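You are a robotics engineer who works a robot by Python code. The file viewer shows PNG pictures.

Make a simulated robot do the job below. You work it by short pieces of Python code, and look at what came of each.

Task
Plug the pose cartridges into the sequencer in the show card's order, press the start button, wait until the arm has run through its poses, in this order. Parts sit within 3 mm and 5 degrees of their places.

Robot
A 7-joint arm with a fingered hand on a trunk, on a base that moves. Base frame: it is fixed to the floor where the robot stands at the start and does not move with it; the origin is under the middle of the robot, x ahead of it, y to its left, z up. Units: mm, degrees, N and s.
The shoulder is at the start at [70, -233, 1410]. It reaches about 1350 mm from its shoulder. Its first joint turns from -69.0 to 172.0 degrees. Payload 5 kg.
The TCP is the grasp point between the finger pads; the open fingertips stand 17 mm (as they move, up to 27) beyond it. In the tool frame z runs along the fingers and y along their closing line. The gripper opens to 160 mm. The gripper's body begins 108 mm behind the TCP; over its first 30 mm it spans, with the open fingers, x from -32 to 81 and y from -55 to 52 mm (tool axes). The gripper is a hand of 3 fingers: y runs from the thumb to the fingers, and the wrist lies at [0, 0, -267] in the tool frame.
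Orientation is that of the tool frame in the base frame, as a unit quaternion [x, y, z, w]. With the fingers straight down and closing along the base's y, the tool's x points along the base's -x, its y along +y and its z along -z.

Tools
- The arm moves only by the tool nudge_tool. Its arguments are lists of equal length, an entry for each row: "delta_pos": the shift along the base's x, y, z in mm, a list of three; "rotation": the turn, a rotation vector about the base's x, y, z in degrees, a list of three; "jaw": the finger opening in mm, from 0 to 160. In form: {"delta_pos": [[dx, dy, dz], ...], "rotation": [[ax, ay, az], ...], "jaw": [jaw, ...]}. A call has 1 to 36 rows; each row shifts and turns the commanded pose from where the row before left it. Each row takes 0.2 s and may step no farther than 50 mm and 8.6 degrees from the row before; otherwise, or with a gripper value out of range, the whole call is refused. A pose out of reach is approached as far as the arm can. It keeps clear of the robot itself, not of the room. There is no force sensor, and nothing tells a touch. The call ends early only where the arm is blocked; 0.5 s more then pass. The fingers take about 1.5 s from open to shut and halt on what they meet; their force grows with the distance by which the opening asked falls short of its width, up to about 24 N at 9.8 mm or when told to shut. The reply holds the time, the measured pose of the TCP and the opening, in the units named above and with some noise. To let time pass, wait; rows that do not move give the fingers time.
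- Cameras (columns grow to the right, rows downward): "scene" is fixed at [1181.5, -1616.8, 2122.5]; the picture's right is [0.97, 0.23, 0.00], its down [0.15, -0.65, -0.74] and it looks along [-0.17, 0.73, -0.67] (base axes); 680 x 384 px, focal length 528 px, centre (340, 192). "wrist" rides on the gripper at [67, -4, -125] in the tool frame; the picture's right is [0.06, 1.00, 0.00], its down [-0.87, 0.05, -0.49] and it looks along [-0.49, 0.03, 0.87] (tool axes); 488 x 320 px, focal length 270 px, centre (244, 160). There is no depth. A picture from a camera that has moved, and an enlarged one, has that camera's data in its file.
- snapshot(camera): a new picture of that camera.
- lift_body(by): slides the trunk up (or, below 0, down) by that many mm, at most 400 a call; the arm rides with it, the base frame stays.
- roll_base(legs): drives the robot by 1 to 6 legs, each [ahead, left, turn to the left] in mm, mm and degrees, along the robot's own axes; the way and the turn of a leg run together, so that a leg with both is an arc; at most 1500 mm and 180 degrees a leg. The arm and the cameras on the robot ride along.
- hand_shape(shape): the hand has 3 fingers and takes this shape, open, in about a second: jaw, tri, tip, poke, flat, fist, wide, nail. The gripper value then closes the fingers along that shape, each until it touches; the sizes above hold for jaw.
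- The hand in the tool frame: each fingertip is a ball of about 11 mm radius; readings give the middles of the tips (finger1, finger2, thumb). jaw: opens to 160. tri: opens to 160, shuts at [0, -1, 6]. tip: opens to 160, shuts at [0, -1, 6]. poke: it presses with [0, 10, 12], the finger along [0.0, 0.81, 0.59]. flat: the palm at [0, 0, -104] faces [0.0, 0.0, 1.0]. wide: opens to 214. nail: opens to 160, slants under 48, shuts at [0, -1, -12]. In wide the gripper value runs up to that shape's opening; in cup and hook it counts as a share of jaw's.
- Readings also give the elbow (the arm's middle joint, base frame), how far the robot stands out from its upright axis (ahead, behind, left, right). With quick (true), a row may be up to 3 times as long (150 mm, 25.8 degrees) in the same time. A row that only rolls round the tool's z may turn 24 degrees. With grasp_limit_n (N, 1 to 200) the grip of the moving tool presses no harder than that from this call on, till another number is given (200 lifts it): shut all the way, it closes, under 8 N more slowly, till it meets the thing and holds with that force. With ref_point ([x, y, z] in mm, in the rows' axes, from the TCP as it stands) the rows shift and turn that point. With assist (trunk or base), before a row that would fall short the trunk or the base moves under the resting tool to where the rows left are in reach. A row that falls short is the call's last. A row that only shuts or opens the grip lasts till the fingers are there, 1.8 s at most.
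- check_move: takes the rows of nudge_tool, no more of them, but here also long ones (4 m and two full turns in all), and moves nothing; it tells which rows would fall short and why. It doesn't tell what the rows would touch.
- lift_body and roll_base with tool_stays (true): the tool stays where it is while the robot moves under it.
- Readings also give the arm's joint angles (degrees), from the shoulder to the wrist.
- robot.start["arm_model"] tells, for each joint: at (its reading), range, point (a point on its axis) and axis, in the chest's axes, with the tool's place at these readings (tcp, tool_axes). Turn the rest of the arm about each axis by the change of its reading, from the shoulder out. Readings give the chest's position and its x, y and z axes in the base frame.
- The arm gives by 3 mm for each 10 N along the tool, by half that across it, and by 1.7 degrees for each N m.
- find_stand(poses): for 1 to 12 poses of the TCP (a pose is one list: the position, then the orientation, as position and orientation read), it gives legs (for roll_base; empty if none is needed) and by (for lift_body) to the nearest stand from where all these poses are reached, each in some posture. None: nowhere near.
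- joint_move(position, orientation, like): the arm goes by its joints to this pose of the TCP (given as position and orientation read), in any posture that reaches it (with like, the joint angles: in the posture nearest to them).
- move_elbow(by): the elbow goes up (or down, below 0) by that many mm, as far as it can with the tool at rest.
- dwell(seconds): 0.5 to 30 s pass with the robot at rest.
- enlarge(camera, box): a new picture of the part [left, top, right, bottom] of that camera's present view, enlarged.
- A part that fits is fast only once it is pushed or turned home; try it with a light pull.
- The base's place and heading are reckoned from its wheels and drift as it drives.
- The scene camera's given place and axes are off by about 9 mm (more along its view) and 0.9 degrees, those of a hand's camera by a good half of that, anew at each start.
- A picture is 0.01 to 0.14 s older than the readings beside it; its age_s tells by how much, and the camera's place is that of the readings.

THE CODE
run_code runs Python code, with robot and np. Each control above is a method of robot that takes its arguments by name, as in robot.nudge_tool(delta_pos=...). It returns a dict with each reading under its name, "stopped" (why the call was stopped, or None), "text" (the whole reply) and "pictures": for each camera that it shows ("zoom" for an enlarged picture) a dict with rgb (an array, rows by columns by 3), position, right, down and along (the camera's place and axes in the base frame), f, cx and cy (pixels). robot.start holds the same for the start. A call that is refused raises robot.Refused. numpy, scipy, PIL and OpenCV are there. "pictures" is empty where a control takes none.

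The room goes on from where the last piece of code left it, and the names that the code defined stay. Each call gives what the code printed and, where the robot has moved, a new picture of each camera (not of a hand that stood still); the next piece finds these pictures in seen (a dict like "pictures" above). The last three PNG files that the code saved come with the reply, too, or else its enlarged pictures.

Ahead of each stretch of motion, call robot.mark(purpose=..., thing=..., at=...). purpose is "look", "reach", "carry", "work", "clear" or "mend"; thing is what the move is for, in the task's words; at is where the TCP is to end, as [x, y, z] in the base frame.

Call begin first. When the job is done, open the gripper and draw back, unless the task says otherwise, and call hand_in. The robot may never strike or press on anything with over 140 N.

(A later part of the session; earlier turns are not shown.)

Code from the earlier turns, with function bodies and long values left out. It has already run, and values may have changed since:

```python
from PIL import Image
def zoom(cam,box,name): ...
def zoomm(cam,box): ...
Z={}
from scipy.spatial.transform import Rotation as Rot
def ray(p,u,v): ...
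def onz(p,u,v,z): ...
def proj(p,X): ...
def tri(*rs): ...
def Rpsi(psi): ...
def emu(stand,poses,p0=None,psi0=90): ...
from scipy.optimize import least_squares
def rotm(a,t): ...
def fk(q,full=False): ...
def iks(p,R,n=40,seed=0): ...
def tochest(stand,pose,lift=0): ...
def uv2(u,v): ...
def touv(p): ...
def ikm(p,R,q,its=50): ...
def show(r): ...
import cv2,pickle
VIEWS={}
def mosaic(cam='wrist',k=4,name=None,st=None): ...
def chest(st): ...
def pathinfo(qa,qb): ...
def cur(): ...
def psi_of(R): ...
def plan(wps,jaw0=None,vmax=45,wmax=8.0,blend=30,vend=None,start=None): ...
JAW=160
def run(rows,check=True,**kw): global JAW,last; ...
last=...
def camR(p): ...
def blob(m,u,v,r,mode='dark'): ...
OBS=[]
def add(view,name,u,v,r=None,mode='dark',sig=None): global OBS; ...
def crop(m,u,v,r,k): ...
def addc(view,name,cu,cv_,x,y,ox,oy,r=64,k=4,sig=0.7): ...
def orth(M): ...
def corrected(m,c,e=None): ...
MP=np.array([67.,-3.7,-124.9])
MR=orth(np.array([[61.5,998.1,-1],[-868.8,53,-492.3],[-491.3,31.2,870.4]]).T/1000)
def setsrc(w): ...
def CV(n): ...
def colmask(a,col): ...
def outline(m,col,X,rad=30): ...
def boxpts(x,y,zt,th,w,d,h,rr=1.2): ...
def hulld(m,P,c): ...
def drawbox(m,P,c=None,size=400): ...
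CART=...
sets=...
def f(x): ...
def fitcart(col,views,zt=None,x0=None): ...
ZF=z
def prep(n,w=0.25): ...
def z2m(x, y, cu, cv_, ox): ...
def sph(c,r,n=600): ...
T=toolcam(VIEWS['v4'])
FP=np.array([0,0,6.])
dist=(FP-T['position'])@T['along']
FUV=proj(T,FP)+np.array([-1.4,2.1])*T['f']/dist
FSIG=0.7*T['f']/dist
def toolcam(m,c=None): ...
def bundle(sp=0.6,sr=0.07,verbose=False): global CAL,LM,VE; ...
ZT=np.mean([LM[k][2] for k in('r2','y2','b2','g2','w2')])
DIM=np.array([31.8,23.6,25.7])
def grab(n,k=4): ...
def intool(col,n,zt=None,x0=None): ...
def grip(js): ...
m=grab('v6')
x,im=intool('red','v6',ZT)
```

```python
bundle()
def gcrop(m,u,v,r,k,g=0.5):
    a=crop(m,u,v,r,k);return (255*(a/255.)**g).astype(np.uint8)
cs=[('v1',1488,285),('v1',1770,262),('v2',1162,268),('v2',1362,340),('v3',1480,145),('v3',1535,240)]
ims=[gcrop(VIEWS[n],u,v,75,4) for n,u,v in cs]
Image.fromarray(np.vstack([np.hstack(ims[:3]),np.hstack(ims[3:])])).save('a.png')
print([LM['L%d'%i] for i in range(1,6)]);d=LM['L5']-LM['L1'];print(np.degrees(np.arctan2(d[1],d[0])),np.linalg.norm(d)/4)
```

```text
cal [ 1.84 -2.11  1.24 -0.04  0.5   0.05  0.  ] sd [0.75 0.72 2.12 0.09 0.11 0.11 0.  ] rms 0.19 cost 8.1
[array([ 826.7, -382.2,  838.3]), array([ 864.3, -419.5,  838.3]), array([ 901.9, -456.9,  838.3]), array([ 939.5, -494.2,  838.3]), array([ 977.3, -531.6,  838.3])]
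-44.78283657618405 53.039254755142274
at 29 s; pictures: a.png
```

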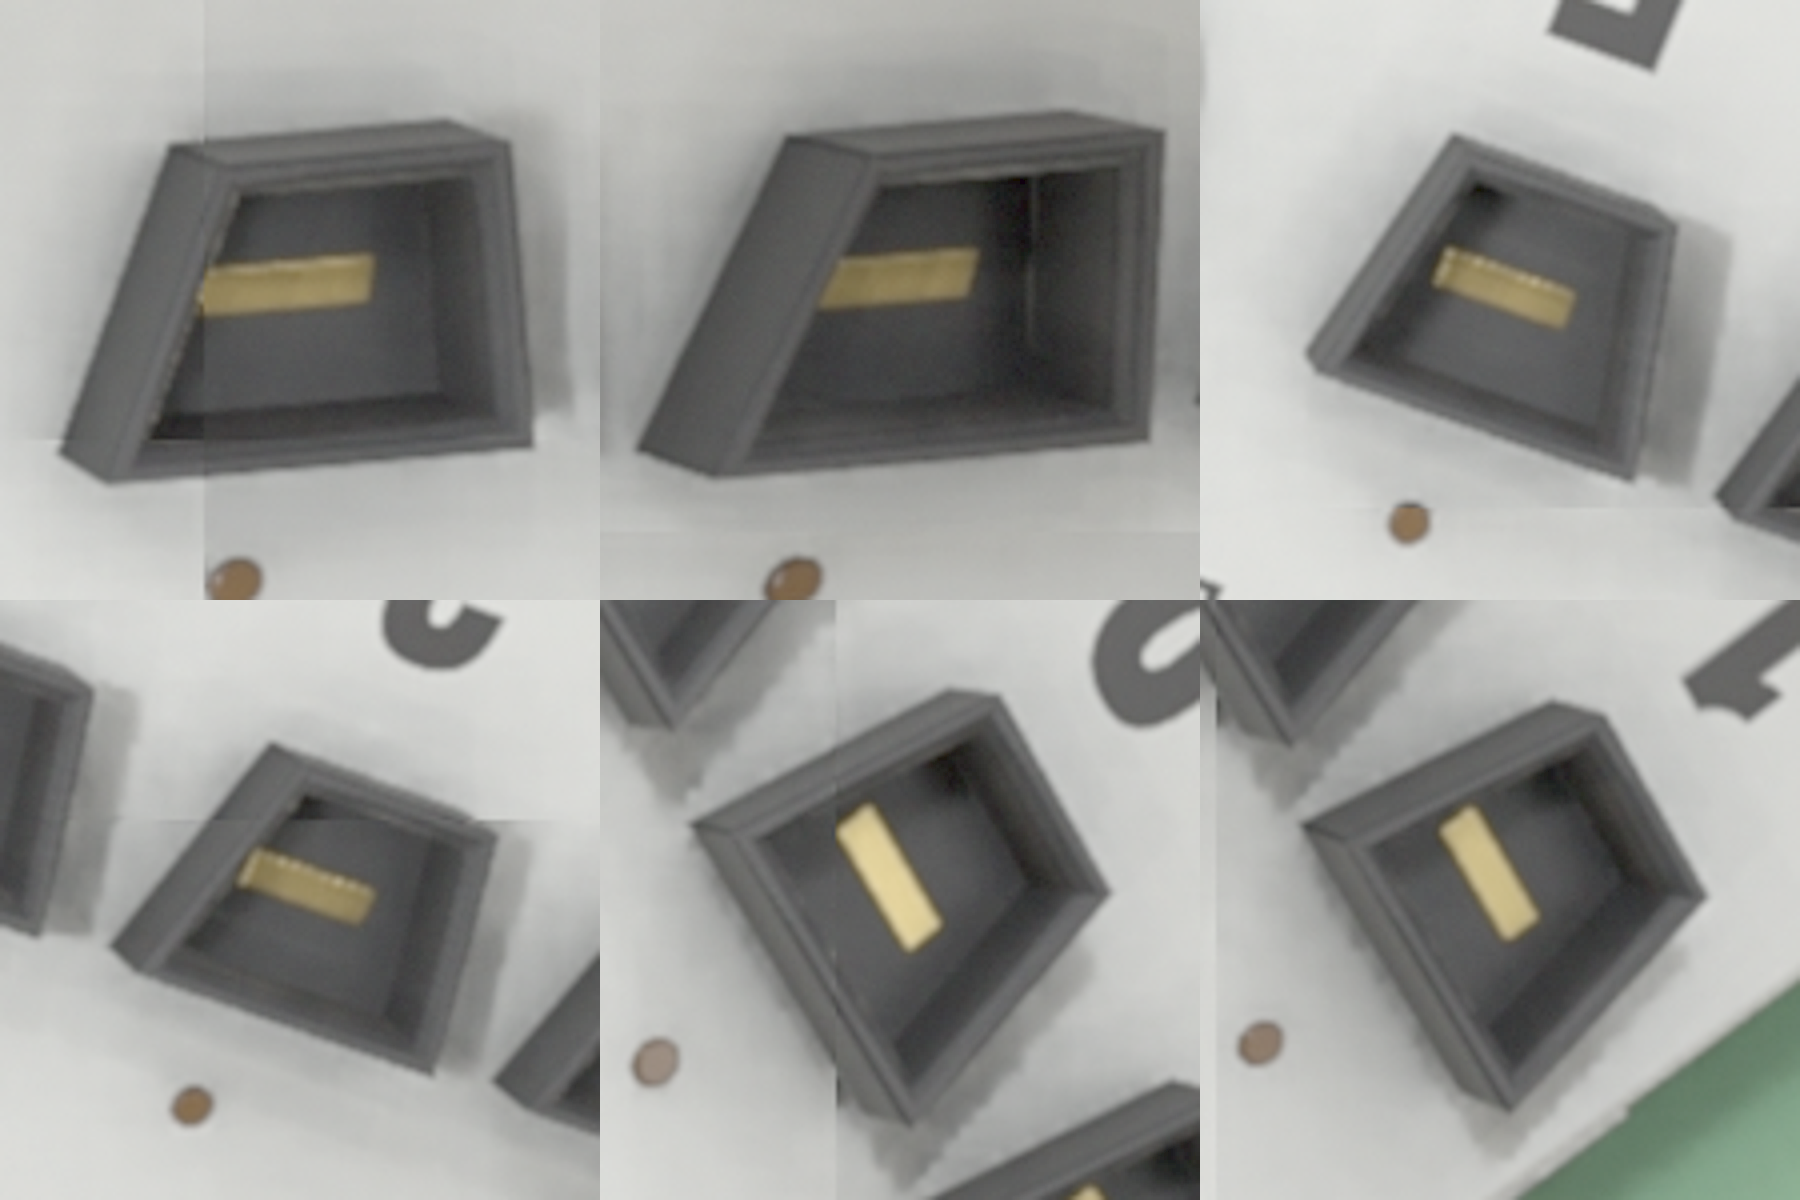

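```python
_cm=colmask
def colmask(a,col):
    if col=='slot':
        g=a.astype(float).mean(2);return g<(np.percentile(g,85)+np.percentile(g,10))/2
    return _cm(a,col)
def seqframe():
    L=np.array([LM['L%d'%i] for i in range(1,6)]);c=L.mean(0);d=np.polyfit(np.arange(5)-2,L,1)[0];d[2]=0
    pitch=np.linalg.norm(d);e=d/pitch;return c,e,np.array([-e[1],e[0],0]),pitch   # e: along row, n: to the back
def slotpts(i,s,fr=None):
    c,e,n,pitch=fr or seqframe();o=c+e*(pitch*(i-3)+s[0])
    return np.array([o+n*y+e*w*k/2+[0,0,z] for y,w in((s[1],s[3]),(s[2],s[4])) for k in(-1,1) for z in(s[5],s[6])])
def slotoutline(m,i,s):
    P=slotpts(i,s);q=proj(m,P);u0,v0=np.maximum(0,(q.min(0)-14).astype(int));u1,v1=(q.max(0)+14).astype(int)
    a=m['rgb'][v0:v1,u0:u1];k=colmask(a,'slot').astype(np.uint8)
    n,lab,st,_=cv2.connectedComponentsWithStats(k);k=(lab==1+st[1:,4].argmax()).astype(np.uint8)
    c=np.vstack([q[:,0] for q in cv2.findContours(k,cv2.RETR_EXTERNAL,cv2.CHAIN_APPROX_NONE)[0]])
    return c+[u0+.5,v0+.5]
SL=np.array([0,-11,-43,44,28,-1,11.])
ss=[('v1',5),('v1',4),('v1',3)]+[('v2',i) for i in range(1,6)]+[('v3',1),('v3',2)]
CVs={v:CV(v) for v in VIEWS};fr=seqframe()
for it in range(2):
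    Cs=[slotoutline(CVs[v],i,SL) for v,i in ss]
    s=least_squares(lambda x:np.concatenate([hulld(CVs[v],slotpts(i,x,fr),c) for (v,i),c in zip(ss,Cs)]),SL,loss='cauchy');SL=s.x
    print(SL,np.median(np.abs(s.fun)).round(2))
ims=[drawbox(CVs[v],slotpts(i,SL)) for v,i in ss]
Image.fromarray(np.vstack([np.hstack(ims[:5]),np.hstack(ims[5:])])).save('a.png')
c,e,n,pitch=fr
def loc(X,i): 
    d=X-(c+e*pitch*(i-3));return np.array([d@e,d@n,d[2]])
zr=c[2]+SL[6]
for (x,y) in [(222,172),(497,153),(515,433),(130,462),(240,195),(473,178),(492,415),(152,440)]:
    print('rim v1 slot5',loc(onz(CVs['v1'],1488-75+x/4,285-75+y/4,zr),5))
print('gold',loc(tri(ray(CVs['v2'],1461,372),ray(CVs['v3'],1480-75+(889-600)/4,145-75+(877-600)/4))[0],2))
# plug bottom corners
for col,vw,cu,cv_,ox,oy,pts in [('green','v1',1170,860,0,0,[(110,57),(335,86)]),('blue','v1',1310,945,512,0,[(667,72),(803,98),(575,178)]),('white','v3',1722,442,1024,1024,[(1205,1106),(1052,1193),(1061,1338)]),('green','v2',778,676,0,512,[(221,593),(406,690)])]:
    X,_=fitcart(col,[v for cc,v in sets if cc==col],zt=None);CART[col]=X
    f_=np.array([np.cos(np.radians(X[3])),np.sin(np.radians(X[3])),0]);s_=np.array([-f_[1],f_[0],0])
    for (x,y) in pts:
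        out=[]
        for hz in(38,40,42):
            d=onz(CVs[vw],cu-64+(x-ox)/4,cv_-64+(y-oy)/4,X[2]-hz)-X[:3];out.append(np.array([d@s_,d@f_]))
        print(col,out)
```

```text
[ -0.6 -14.5 -43.1  41.4  26.7   0.7  13.6] 0.44
[ -0.6 -14.4 -43.1  41.4  26.7   0.8  13.5] 0.41
rim v1 slot5 [ 12.7 -42.6  13.5]
rim v1 slot5 [-12.4 -42.1  13.5]
rim v1 slot5 [-18.5 -16.2  13.5]
rim v1 slot5 [ 17.7 -16.6  13.5]
rim v1 slot5 [ 10.8 -40.4  13.5]
rim v1 slot5 [-10.5 -40.1  13.5]
rim v1 slot5 [-16.  -18.1  13.5]
rim v1 slot5 [ 15.9 -18.5  13.5]
gold [  0.5 -28.8   3.5]
green ['v1', 'v2', 'v3'] [1244.5 -432.4  846.    30.7] rms 0.32
green [array([-17.3, -14. ]), array([-16.7, -12.5]), array([-16., -11.])]
green [array([ 13.8, -14.1]), array([ 14.6, -12.6]), array([ 15.4, -11.1])]
blue ['v1', 'v2', 'v3'] [1239.  -325.8  845.4  205.9] rms 0.36
blue [array([13. , 14.4]), array([11.8, 12.7]), array([10.5, 11.1])]
blue [array([-7.7, 14.5]), array([-9.1, 12.9]), array([-10.4,  11.3])]
blue [array([18. , -7.8]), array([16.8, -9.5]), array([ 15.6, -11.2])]
white ['v2', 'v3'] [ 669.7 -307.5  846.1  308.3] rms 0.37
white [array([-8.2, 13.8]), array([-9. , 12.5]), array([-9.8, 11.2])]
white [array([12.3, 13.5]), array([11.6, 12.2]), array([10.8, 10.9])]
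white [array([17.5, -7.8]), array([16.8, -9.1]), array([ 16.1, -10.5])]
green ['v1', 'v2', 'v3'] [1244.5 -432.4  846.    30.7] rms 0.32
green [array([-16.2, -12.8]), array([-16. , -11.7]), array([-15.7, -10.5])]
green [array([ 15., -13.]), array([ 15.3, -11.8]), array([ 15.7, -10.7])]
at 29 s; pictures: a.png
```

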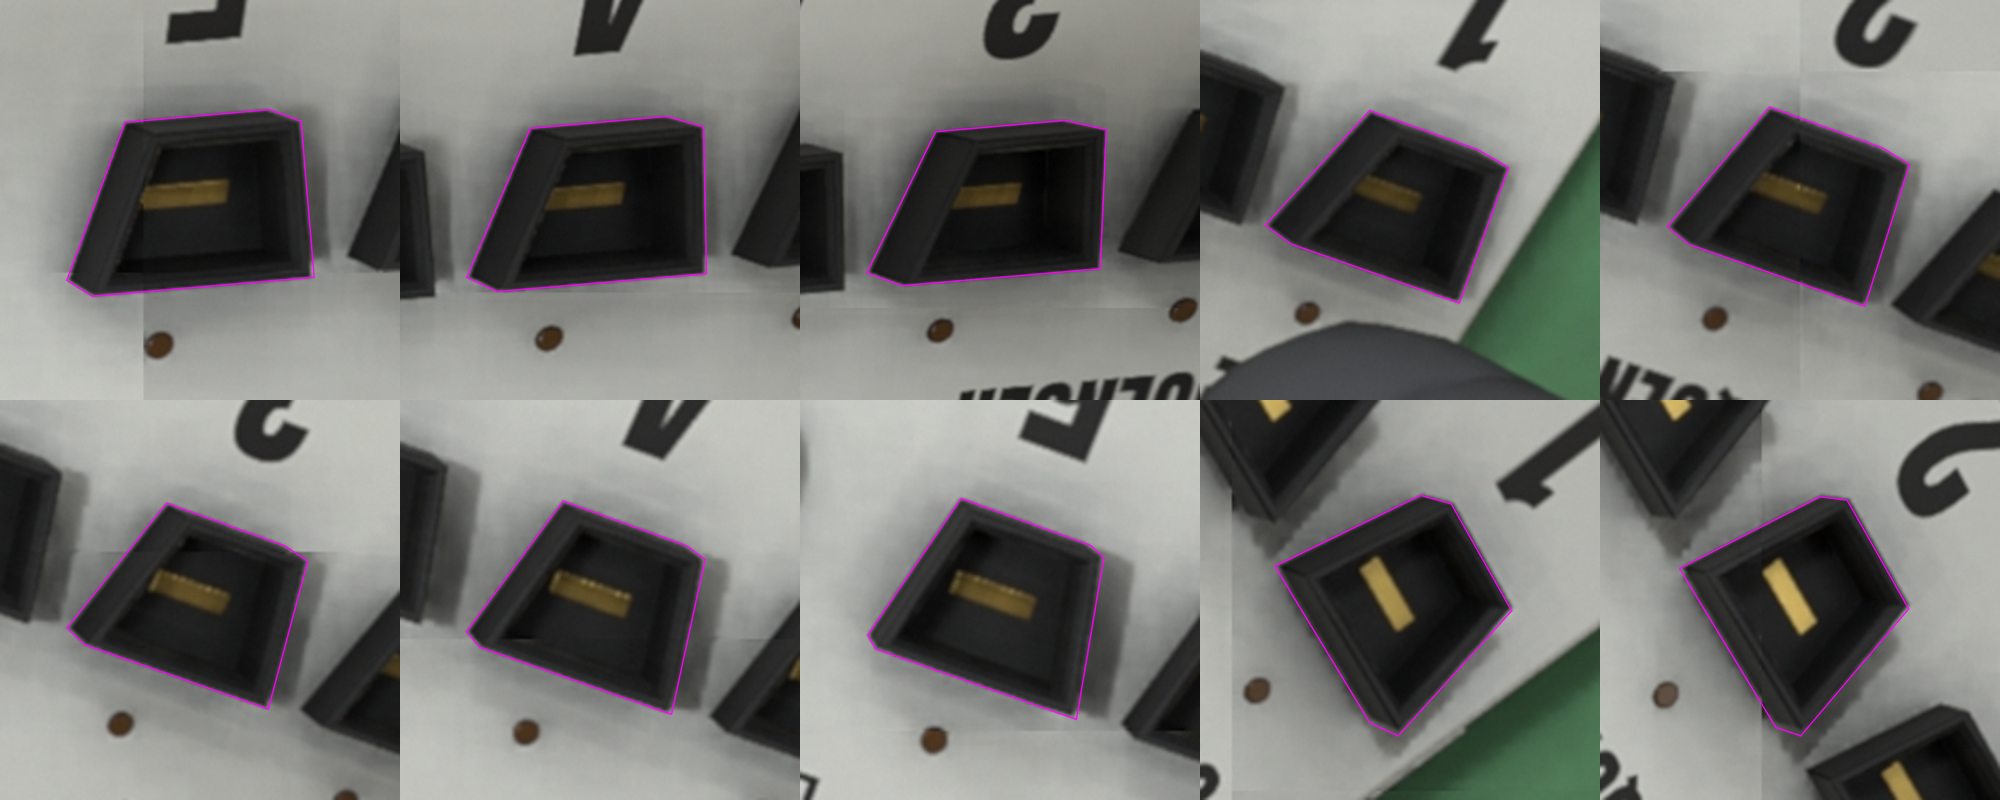

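```python
SL[0]=0;SL[1]=-14.5;SL[2]=-43.3
def slotc(i):
    c,e,n,pitch=seqframe();return c+e*pitch*(i-3)+n*(-29.0)+[0,0,SL[6]]
PSI=np.degrees(np.arctan2(seqframe()[2][1],seqframe()[2][0]));s1=slotc(1);print(s1,PSI)
p,_=cur()
robot.mark(purpose='carry',thing='LOW cartridge to slot 1',at=[s1[0],s1[1],876])
r=run(plan([((p[0],p[1],870),128.3,0,25),((p[0],p[1],1105),128.3,0),((925,-55,1150),118,0),((860,-245,1140),85,0),((s1[0]-0.8,s1[1]-0.8,965),PSI,0),((s1[0]-0.8,s1[1]-0.8,912),PSI,0,25)]))
if r:
    m=grab('v7');Image.fromarray(m['rgb']).save('a.png')
```

```text
[ 806.2 -402.8  851.8] 45.219317404541464
22 rows; psi 45.3 {'stopped': None, 'clock': 33.7, 'position': [807.3, -403.9, 911.7], 'orientation': [0.38, 0.925, -0.001, -0.001], 'width': 0.0, 'fingertips': [[14.5, 5.3, 5.5], [-15.2, 5.1, 5.1], [-0.5, -4.3, 2.3]], 'joint angles': [97.5, 32.6, -119.2, 124.9, -65.6, -8.7, 170.3], 'elbow': [1029.9, -715.4, 1455.6], 'robot x, y, heading': [276.0, -641.7, 36.8], 'chest position': [284.7, -642.7, 1408.5]}
cam in tool [  66.8   -4.6 -124.2] [0.14, -0.15, -0.06]
at 34 s; pictures: scene, wrist, a.png
```

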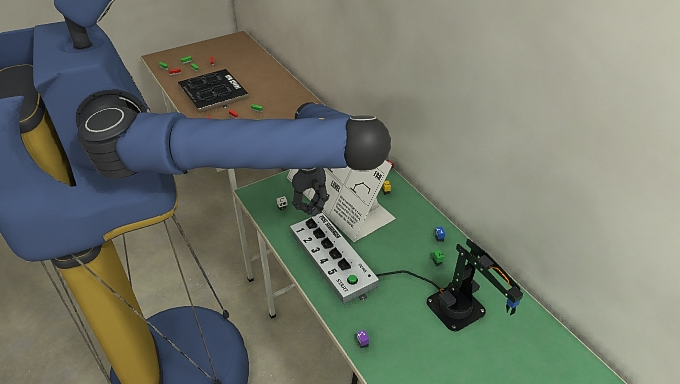

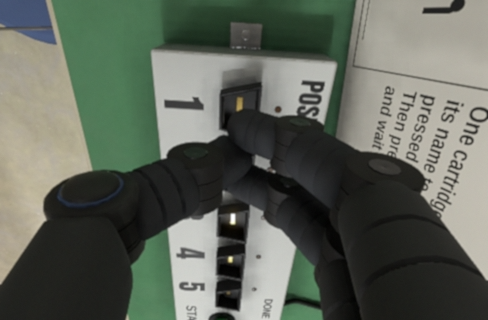

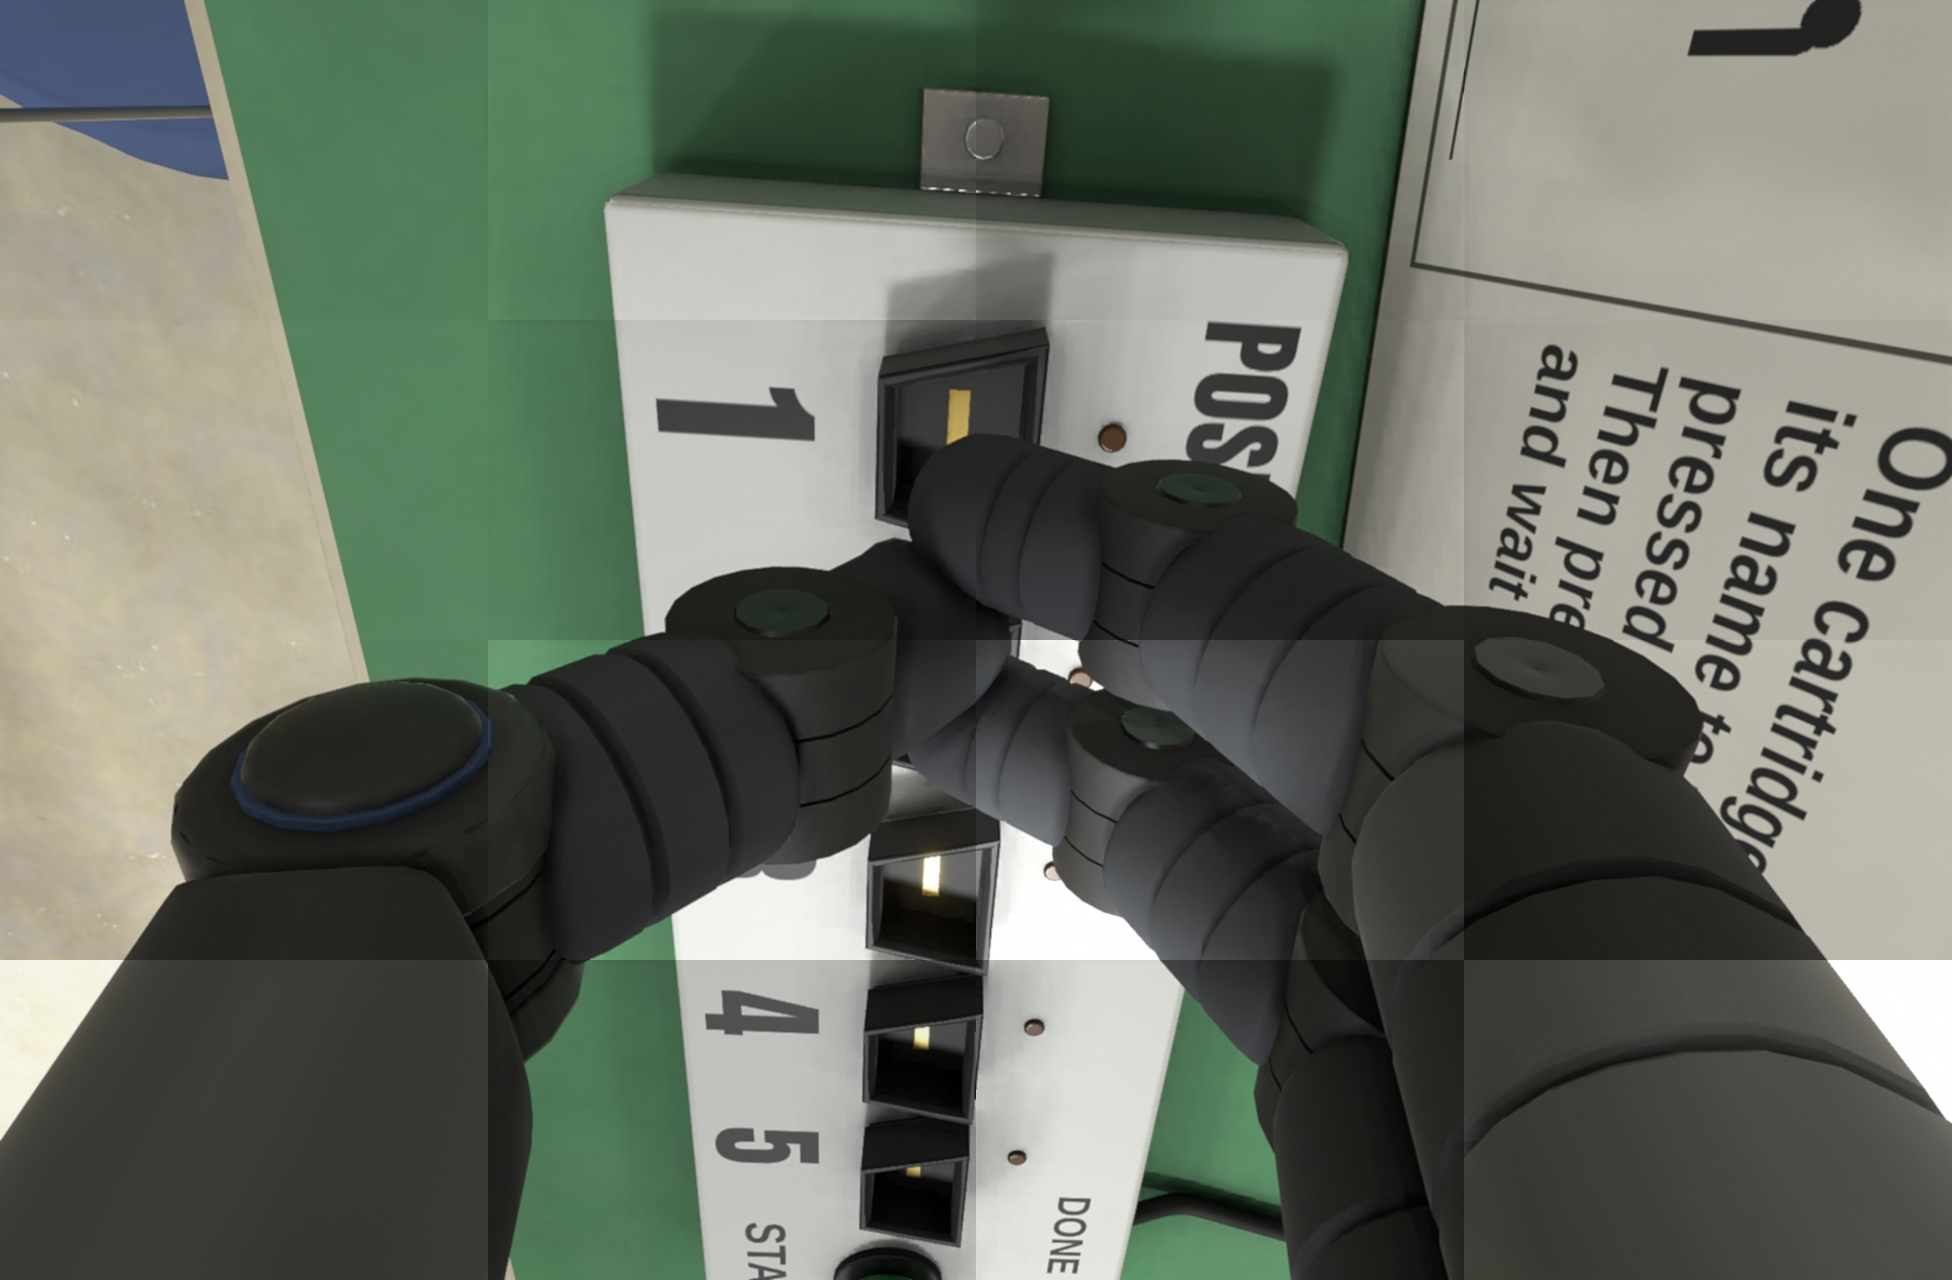

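```python
z1=zoom('scene',[362,148,422,200],'z1.png')
z2=zoom('scene',[270,95,450,260],'z2.png')
print(proj(z1,[[943-3,3-20,846],[943-3,3-20,804]]),proj(z1,[1020-3,-131-20,846]))
```

```text
z1.png (384, 680, 3) {'position': array([ 1181.5, -1616.9,  2122.5]), 'right': array([1. , 0.2, 0. ]), 'down': array([ 0.2, -0.7, -0.7]), 'along': array([-0.2,  0.7, -0.7]), 'f': 3895.5, 'cx': -44.0, 'cy': 324.9, 'age_s': 0.134}
z2.png (384, 680, 3) {'position': array([ 1181.5, -1616.9,  2122.5]), 'right': array([1. , 0.2, 0. ]), 'down': array([ 0.2, -0.7, -0.7]), 'along': array([-0.2,  0.7, -0.7]), 'f': 1227.7, 'cx': 293.5, 'cy': 225.7, 'age_s': 0.134}
[[195.3  86.6]
 [192.1 148.4]] [298.6 271. ]
at 34 s; pictures: z1.png, z2.png
```

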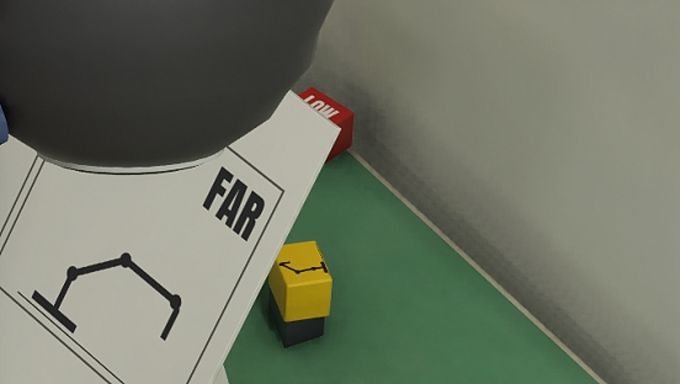

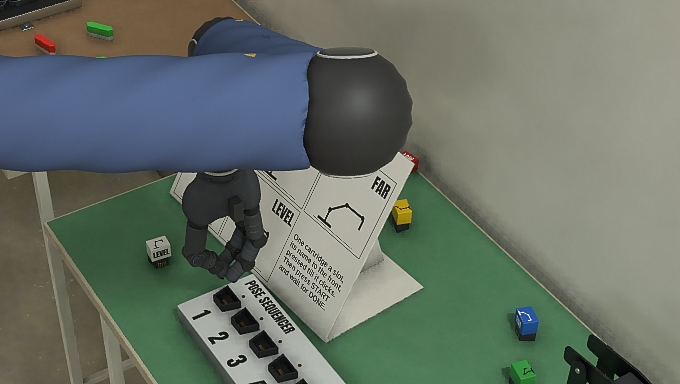

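```python
for n,(u,v) in dict(L1=(1112,437),L4=(1034,1027),L5=(1017,1157)).items(): add('v7',n,u,v,20 if n=='L1' else 14)
bundle(verbose=True)
# scene camera refit on the known landmarks
zs=zoomm('scene',[280,205,395,310])
sc_obs=[(zs,(270,63.5),LM['L1']),(zs,(299,98.5),LM['L2']),(zs,(328.5,134.5),LM['L3']),(zs,(359,172),LM['L4']),(zs,(390.5,210.5),LM['L5']),(zs,(456,259),LM['done']),(zs,(395,268),LM['btn']),
 (Z['white'],(148+192,150),CART['white'][:3]),(Z['blue'],(148+977-768,149),CART['blue'][:3]),(Z['green'],(148+203,154),CART['green'][:3]),(z1,(341,127),LM['cardTR']),(z1,(301,263),CART['yellow'][:3])]
def f(e): return np.r_[np.concatenate([(proj(corrected(p,np.zeros(6),e),X)-uv)/p['f']*1700 for p,uv,X in sc_obs]),e[:3]/15,e[3:]/1.]
s=least_squares(f,np.zeros(6));SE=s.x;print(SE,np.round(s.fun,1))
def SC(p): return corrected(p,np.zeros(6),SE)
for nm,uv,z in [('top BL',(312,88),827.5),('top BR',(354,115),827.5),('bottom BR',(352,148),804),('edge',(400,192),804),('edge',(590,378),804)]:
    X=onz(SC(z1),*uv,z);print(nm,X,touv(X))
print('skirting',touv(onz(SC(ZF),210,158,0)),touv(onz(SC(ZF),290,262,0)),touv(onz(SC(ZF),250,142,80)),touv(onz(SC(ZF),250,142,100)))
T=toolcam(VIEWS['v6'])
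def onx(p,u,v,x):
    o,d=ray(p,u,v);return o+d*(x-o[0])/d[0]
print('thumb dist joint',onx(T,650,606,13),'finger dist joint',onx(T,1340,498,26),'f2',onx(T,1283,733,-4))
z2=zoom('scene',[285,165,345,225],'z2.png')
```

```text
cal [ 1.87 -1.95  2.23 -0.    0.54  0.11 -0.  ] sd [0.67 0.72 1.6  0.09 0.1  0.1  0.  ] rms 0.19 cost 9.2
v1 [-0.36  0.01  0.35  0.04  0.02  0.02]
v2 [ 0.18 -0.39  0.03 -0.05 -0.   -0.02]
v3 [ 0.    0.49 -0.3   0.06  0.02  0.01]
v4 [ 0.12 -0.74 -0.14 -0.04 -0.01  0.  ]
v5 [-0.15  0.8   0.15  0.02  0.    0.01]
v7 [ 0.2  -0.13 -0.09  0.    0.   -0.02]
[20.  -0.2  3.1  0.2 -0.1  0.7] [ 0.1  0.6 -0.3  0.1 -0.4  0.1 -0.2  0.1  0.2  0.5  0.2 -0.   0.1 -1.  -0.4 -0.8  0.5  0.   0.4 -0.6  0.2  1.2 -0.3 -0.1  1.3 -0.   0.2  0.2 -0.1
  0.7]
top BL [998.4  34.  827.5] [148.1 595.6]
top BR [1024.1   16.4  827.5] [178.7 601.9]
bottom BR [1024.5   17.6  804. ] [178.1 603. ]
edge [1055.4  -12.9  804. ] [221.5 603.8]
edge [1171. -135.  804.] [389.6 601.6]
skirting [-1135.1   593.2] [-941.5  590.9] [-1040.7   600.8] [-1016.1   590.9]
thumb dist joint [ 13.  -31.6 -21.3] finger dist joint [ 26.   41.7 -12.5] f2 [ -4.   41.2 -13.9]
z2.png (384, 680, 3) {'position': array([ 1181.5, -1616.9,  2122.5]), 'right': array([1. , 0.2, 0. ]), 'down': array([ 0.2, -0.7, -0.7]), 'along': array([-0.2,  0.7, -0.7]), 'f': 3376.1, 'cx': 500.0, 'cy': 172.8, 'age_s': 0.134}
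at 34 s; pictures: z2.png
```

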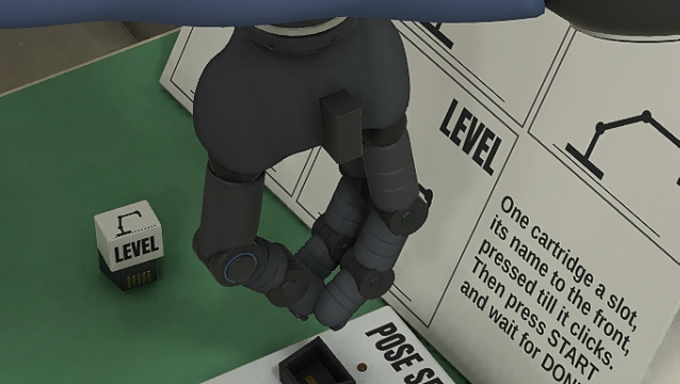

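```python
def Rt(psi,tau): return Rpsi(psi)*Rot.from_euler('y',-tau,degrees=True)
robot.mark(purpose='mend',thing='LOW cartridge, slipped and lying by the wall',at=[988,-8,925])
r=run(plan([((825,-345,1040),60,15),((880,-210,1130),95,35),((962,-50,1125),Rt(135,8),54),((988,-8,925),Rt(146,11),56,35)]))
if r:
    m=grab('v8');Image.fromarray(m['rgb']).save('a.png')
```

```text
20 rows; psi 146.1 {'stopped': None, 'clock': 38.2, 'position': [986.6, -6.9, 924.3], 'orientation': [-0.468, 0.879, 0.046, 0.082], 'width': 55.4, 'fingertips': [[14.5, 38.0, 5.7], [-15.1, 38.0, 5.8], [0.1, -40.8, 4.6]], 'joint angles': [98.8, 2.9, -126.3, 69.4, -51.3, 11.6, 52.1], 'elbow': [917.0, -449.8, 1471.6], 'robot x, y, heading': [276.0, -641.7, 36.8], 'chest position': [285.1, -638.6, 1408.5]}
cam in tool [  67.2   -4.4 -123.9] [-0.06, -0.06, -0.02]
at 38 s; pictures: scene, wrist, a.png
```

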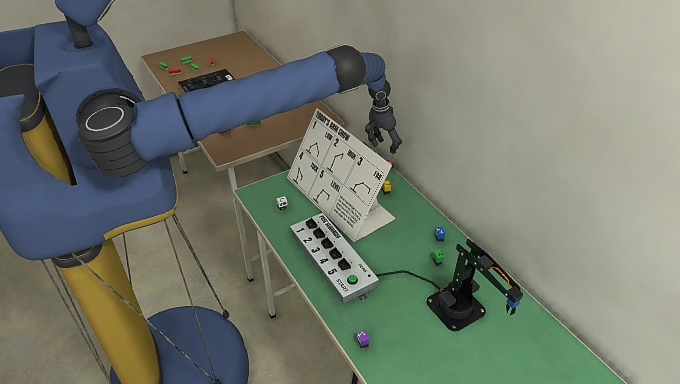

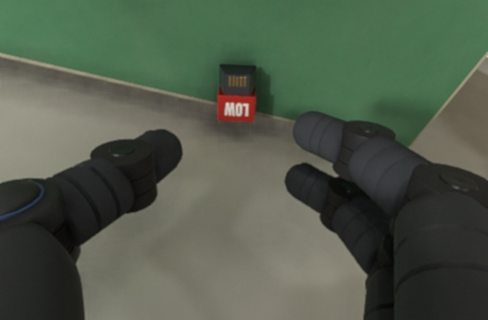

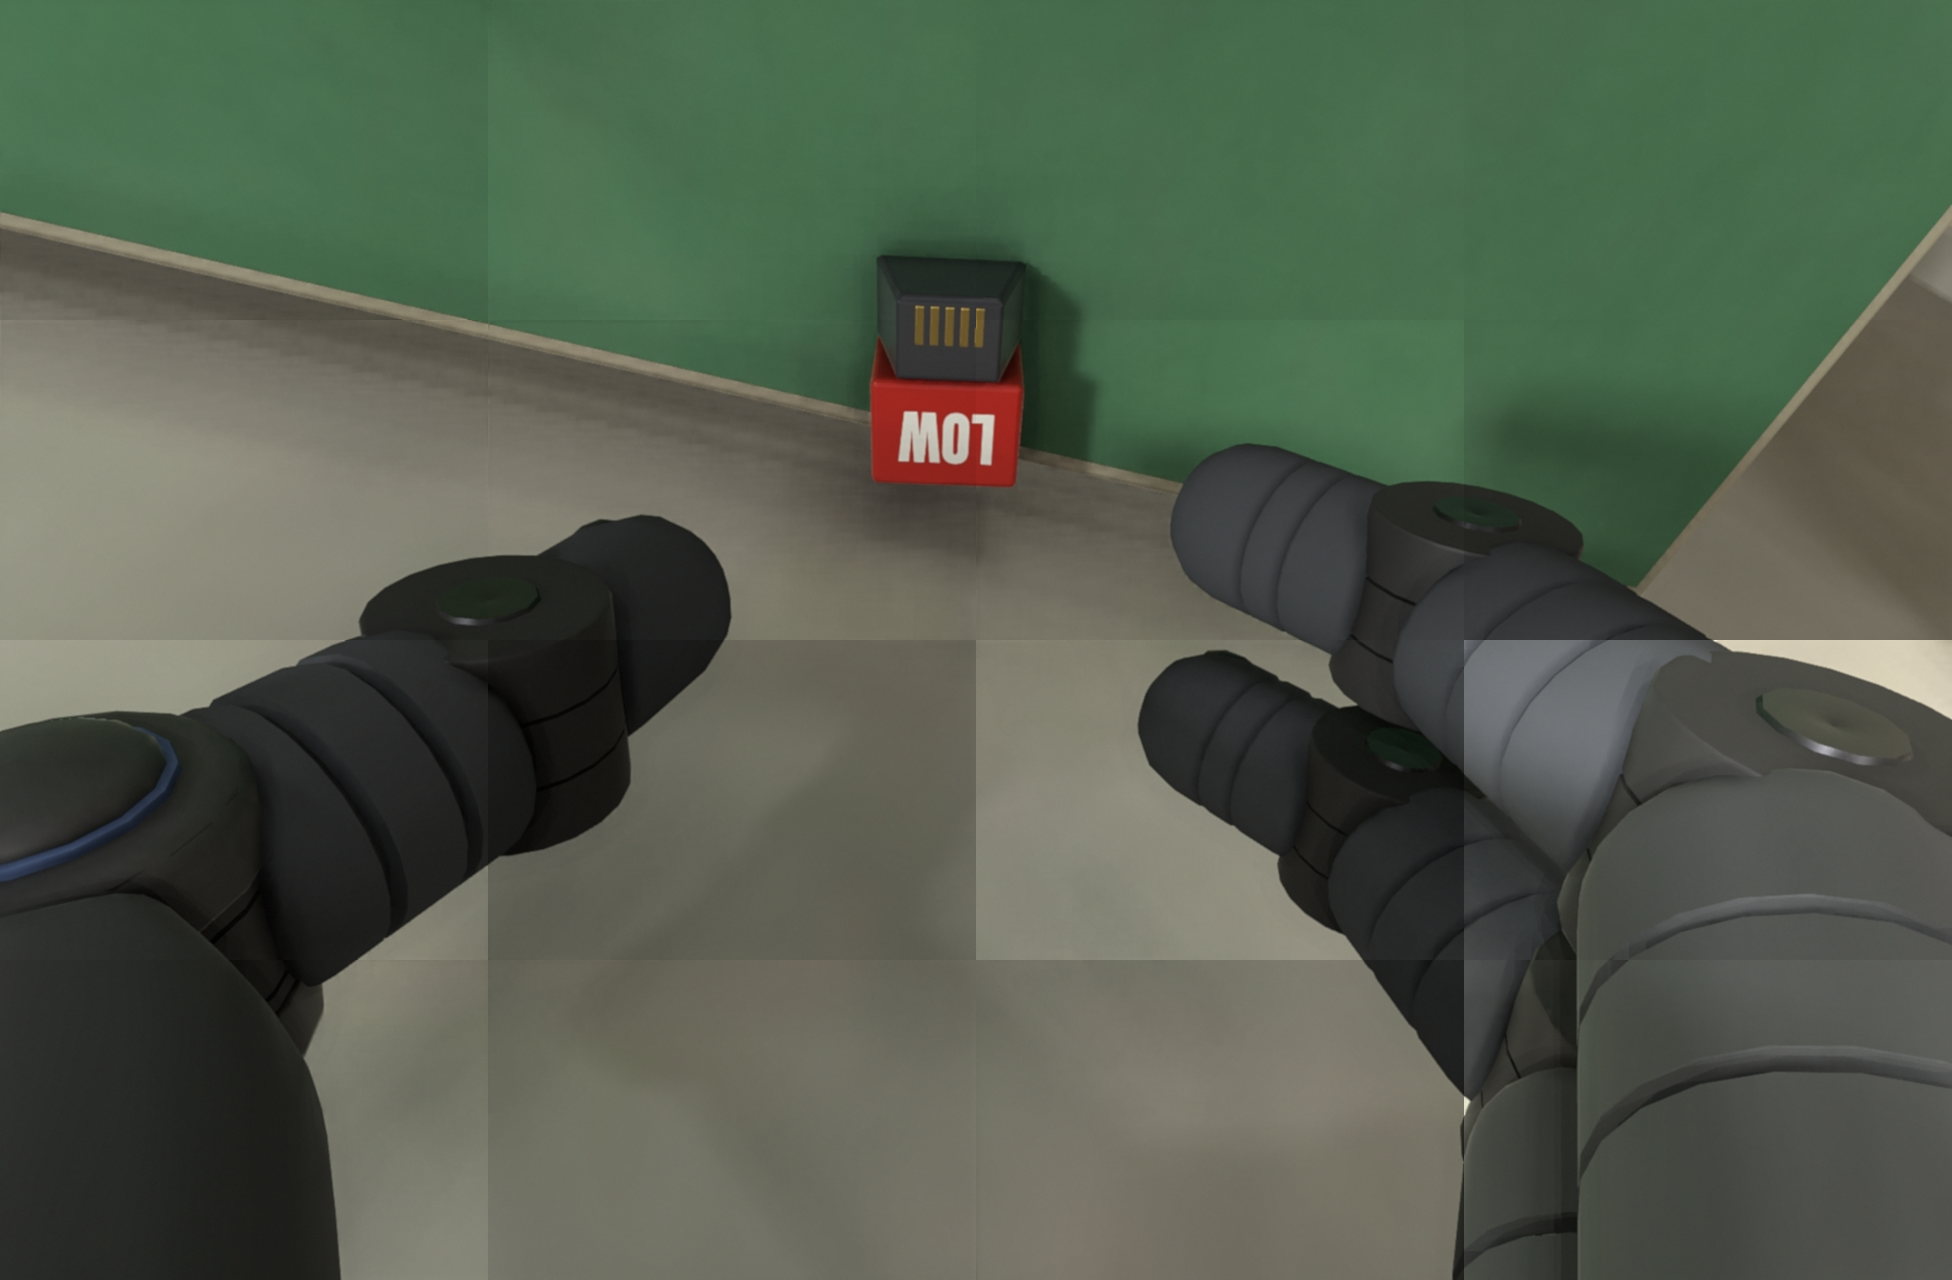

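```python
# cartridge frame: origin head centre, x = front (name), z = top
def headpts(c,R,rr=1.2):
    P=boxpts(0,0,DIM[2]/2,0,*DIM,rr);return R.apply(P)+c
PLUG=np.array([[sx*11,sy*(10.3 if sx>0 else 15.8),z] for sx in(-1,1) for sy in(-1,1) for z in(-13,-29)])
def Rlie(al):
    t=np.array([np.cos(np.radians(al)),np.sin(np.radians(al)),0]);f_=np.array([0,0,1.]);return Rot.from_matrix(np.stack([f_,np.cross(t,f_),t],1))
def fitlie(n,x0,zfix=None):
    m=CV(n);c=outline(m,'red',x0[:3])
    def f(x):
        d=hulld(m,headpts(x[:3],Rlie(x[3])),c);return np.r_[d,0 if zfix is None else (x[2]-zfix)*300]
    s=least_squares(f,x0,loss='cauchy');print(n,s.x,np.median(np.abs(s.fun)).round(2));return s.x
def drawcart(m,c,R,size=600,g=0.7,extra=()):
    P=np.vstack([headpts(c,R),R.apply(PLUG)+c]);q=proj(m,P);u,v=q.mean(0);r=int(np.abs(q-[u,v]).max()*1.7);u=int(u);v=int(v);k=size/(2*r)
    a=np.array(Image.fromarray(m['rgb']).crop((u-r,v-r,u+r,v+r)).resize((size,size),Image.BICUBIC));a=(255*(a/255.)**g).astype(np.uint8)
    def ln(A,B,col):
        q=(((proj(m,[A,B])-[u-r,v-r])*k-.5)*16).astype(int);cv2.line(a,tuple(map(int,q[0])),tuple(map(int,q[1])),col,1,cv2.LINE_AA,4)
    H=np.array([[sx*DIM[1]/2,sy*DIM[0]/2,sz*DIM[2]/2] for sx in(-1,1) for sy in(-1,1) for sz in(-1,1)])
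    for B,col in[(R.apply(H)+c,(255,0,255)),(R.apply(PLUG)+c,(0,255,255))]+[(e,(255,255,0)) for e in extra]:
        for i in range(8):
            for b in(1,2,4):
                if not i&b: ln(B[i],B[i|b],col)
    return a
ZT=np.mean([LM[k][2] for k in('r2','y2','b2','g2','w2')]);ZTAB=ZT-42;print(ZT,ZTAB,LM['cardBR'],LM['standR'])
x1=fitlie('v8',np.array([1004,14.5,816,56.]));x2=fitlie('v8',np.array([1004,14.5,ZTAB+11.8,56.]),ZTAB+11.8)
m=CV('v8');print('edge',[touv(onz(m,u,v,ZTAB)) for u,v in[(5,226),(860,424),(1170,494)]],'head',touv(x2))
o,d=ray(m,940,530);print('shadow ray',[(touv(o+d*t)[1].round(),(o+d*t)[2].round()) for t in(240,260,280,300)])
Image.fromarray(np.hstack([drawcart(m,x1[:3],Rlie(x1[3])),drawcart(m,x2[:3],Rlie(x2[3])),drawcart(SC(z1),x2[:3],Rlie(x2[3]))])).save('a.png')
```

```text
844.7048804224457 802.7048804224457 [ 957.5 -412.9  806.7] [1079.1 -265.2  805.9]
v8 [1002.    13.8  816.8   57.1] 0.46
v8 [1002.8   15.   814.5   57.3] 0.65
edge [array([363.7, 603.4]), array([182.3, 600.9]), array([104.1, 599.4])] head [164.8 585.6]
shadow ray [(np.float64(605.0), np.float64(833.0)), (np.float64(616.0), np.float64(817.0)), (np.float64(627.0), np.float64(800.0)), (np.float64(638.0), np.float64(784.0))]
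at 38 s; pictures: a.png
```

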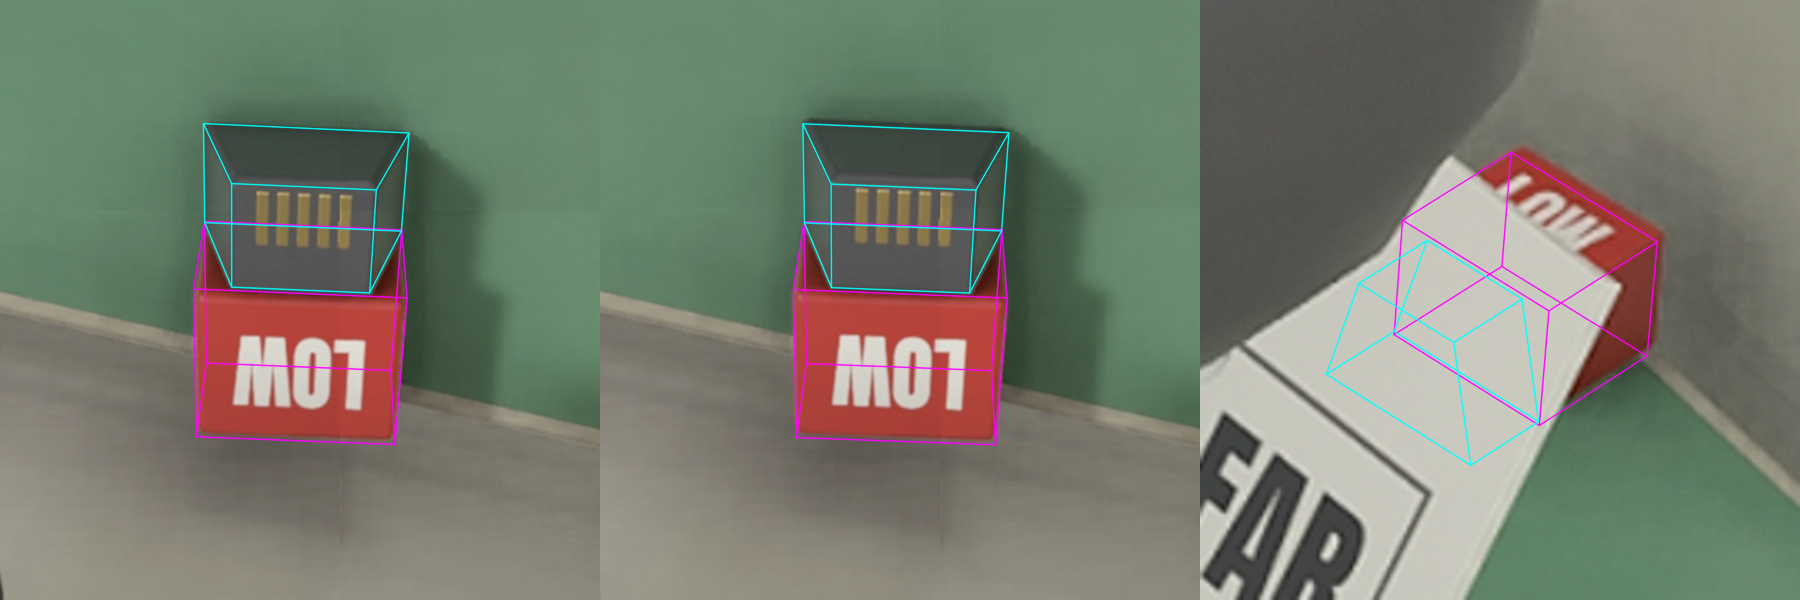

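```python
hc=np.array([1002.4,14.4,815.3]);al=57.2;Rg=Rt(al+90,8);tdir=Rlie(al).apply([0,0,1])
tcp=hc+[0,0,3.0]-1.0*tdir-Rg.apply([0,0,6]);print(tcp)
robot.mark(purpose='mend',thing='LOW cartridge: pick it up again',at=tcp.tolist())
r=run(plan([(tcp-Rg.apply([0,0,35]),Rg,52,30),(tcp,Rg,50,14)]))
m=grab('v9');x=fitlie('v9',np.r_[hc,al]);x2=fitlie('v9',np.r_[hc,al],815.3)
p,R=cur();print('head in tool',R.inv().apply(x[:3]-p),R.inv().apply(x2[:3]-p))
Image.fromarray(m['rgb'][250:1050,400:1600]).save('a.png');Image.fromarray(drawcart(CV('v9'),x[:3],Rlie(x[3]))).save('b.png')
```

```text
[1001.4   12.9  824.2]
7 rows; psi 147.4 {'stopped': None, 'clock': 39.7, 'position': [998.8, 11.5, 825.6], 'orientation': [-0.479, 0.875, 0.033, 0.061], 'width': 50.1, 'fingertips': [[14.3, 35.8, 7.4], [-15.2, 35.7, 7.6], [-0.1, -37.7, 5.4]], 'joint angles': [88.3, -2.0, -124.8, 53.2, -53.8, 12.8, 41.9], 'elbow': [890.8, -412.4, 1371.3], 'robot x, y, heading': [276.0, -641.7, 36.8], 'chest position': [285.8, -639.6, 1409.1]}
cam in tool [  65.2   -3.3 -123.1] [-0.02, -0.26, -0.05]
v9 [1002.    15.9  814.7   57.6] 0.55
v9 [1001.9   15.9  814.7   57.6] 0.55
head in tool [-3.8 -0.3 11.6] [-3.8 -0.3 11.5]
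at 40 s; pictures: scene, wrist, a.png, b.png
```

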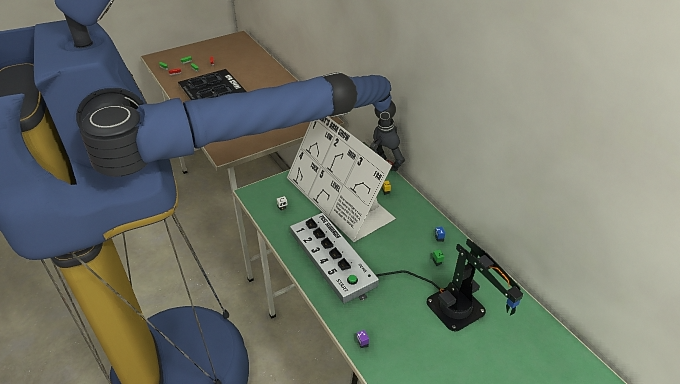

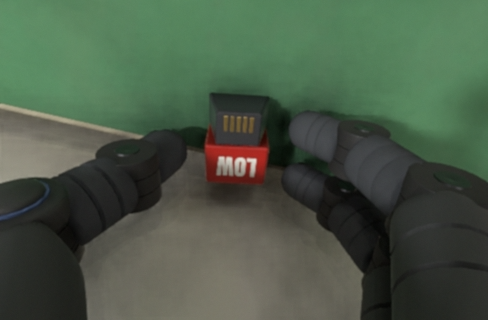

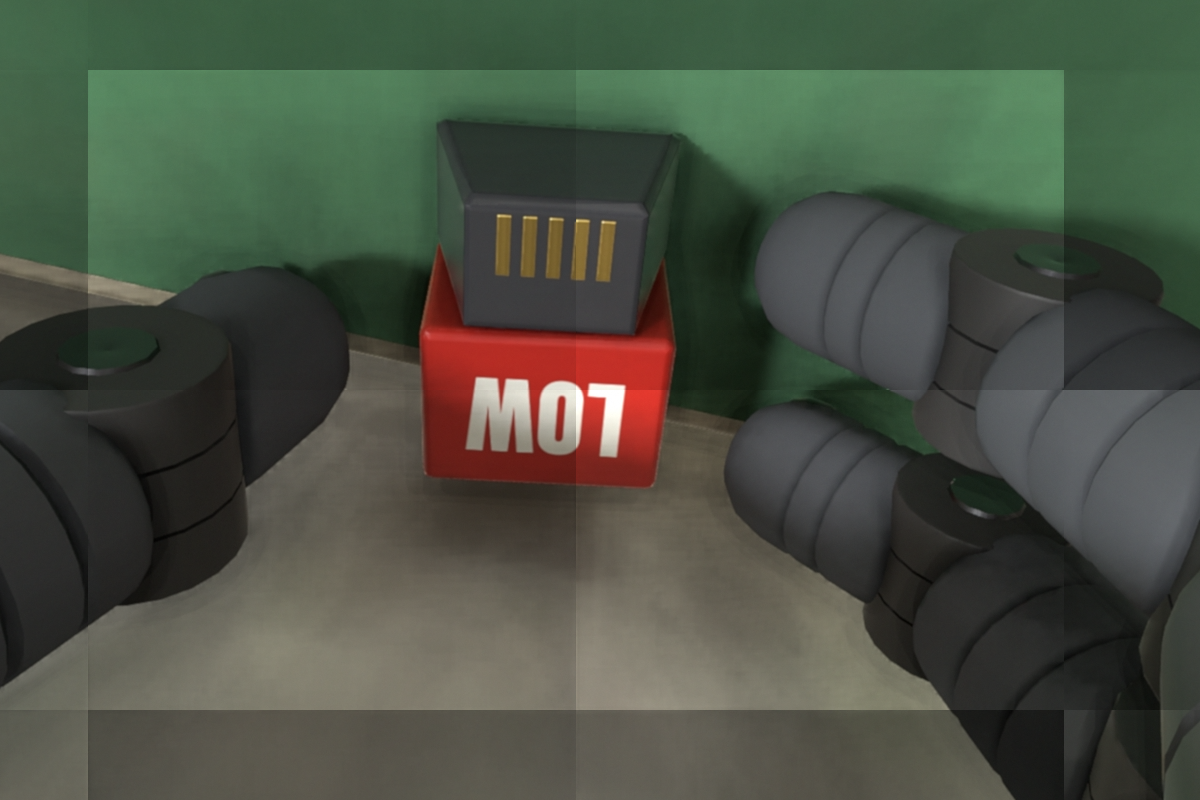

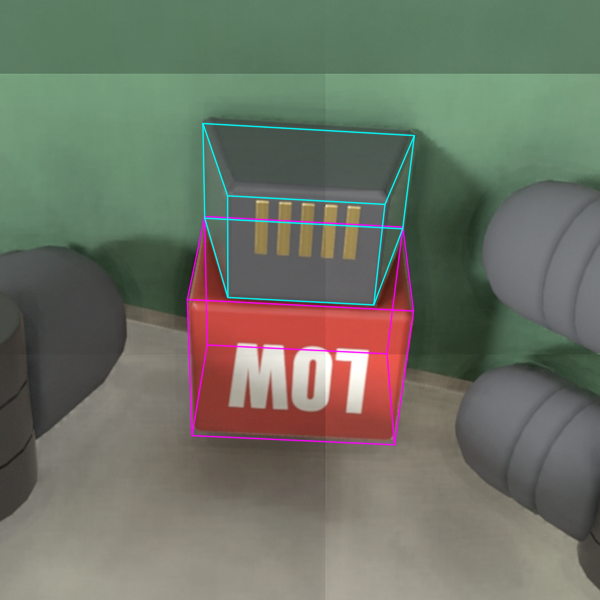

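```python
def inhand(n,col,c0,R0,free=True,wr=0.0):
    T=toolcam(VIEWS[n]);c=outline(T,col,c0)
    def pose(x): return x[:3],Rot.from_rotvec(np.radians(x[3:]))*R0
    def f(x): return np.r_[hulld(T,headpts(*pose(x)),c),x[3:]*wr]
    s=least_squares(f,np.r_[c0,0,0,0],loss='cauchy');cc,RR=pose(s.x)
    print(n,'head in tool',cc,'rot',s.x[3:],'res',np.median(np.abs(s.fun)).round(2));return cc,RR,drawcart(T,cc,RR)
R0=Rg.inv()*Rlie(al)
c9,R9,im9=inhand('v9','red',np.array([-3,0,10.5]),R0,wr=3)
def small(d,js=None,rot=(0,0,0),**kw):
    js=js or [JAW]
    n=len(js);return run(dict(delta_pos=[list(map(float,d))]+[[0,0,0]]*(n-1),rotation=[list(map(float,rot))]+[[0,0,0]]*(n-1),jaw=js),check=False,**kw)
p,R=cur();d=R.apply([c9[0]+0.8,c9[1],1.0]);print(d)
r=small(d,[43])
r=small([0,0,0],[0],grasp_limit_n=5)
m=grab('v10');c10,R10,im10=inhand('v10','red',np.array([-1,0,9.5]),R0,wr=1)
Image.fromarray(m['rgb'][250:1050,400:1600]).save('a.png');Image.fromarray(np.hstack([im9,im10])).save('b.png')
```

```text
v9 head in tool [-2.6 -0.1 10.1] rot [-0.2  4.2 -0.2] res 0.44
[ 1.1  1.5 -0.7]
1 rows; psi 147.2 {'stopped': None, 'clock': 40.4, 'position': [1002.4, 14.2, 824.9], 'orientation': [-0.478, 0.876, 0.032, 0.063], 'width': 43.0, 'fingertips': [[15.4, 31.1, 6.7], [-14.8, 31.3, 5.5], [-0.3, -30.5, 4.1]], 'joint angles': [88.2, -2.1, -124.9, 52.6, -53.7, 13.0, 41.6], 'elbow': [892.3, -411.9, 1371.3], 'robot x, y, heading': [276.0, -641.7, 36.8], 'chest position': [285.7, -639.5, 1409.1]}
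1 rows; psi 147.2 {'stopped': None, 'clock': 41.5, 'position': [1002.2, 14.0, 824.5], 'orientation': [-0.478, 0.876, 0.033, 0.062], 'width': 28.6, 'fingertips': [[15.7, 23.3, 6.3], [-14.6, 24.7, 6.4], [0.1, -24.7, 5.1]], 'joint angles': [88.1, -2.1, -124.9, 52.6, -53.7, 13.0, 41.6], 'elbow': [888.2, -413.6, 1371.6], 'robot x, y, heading': [276.0, -641.7, 36.8], 'chest position': [285.7, -639.7, 1409.1]}
cam in tool [  66.8   -3.2 -123.4] [0.0, -0.1, 0.01]
v10 head in tool [-0.6  0.4  9.4] rot [-0.7  4.4  1.3] res 0.33
at 41 s; pictures: scene, wrist, a.png, b.png
```

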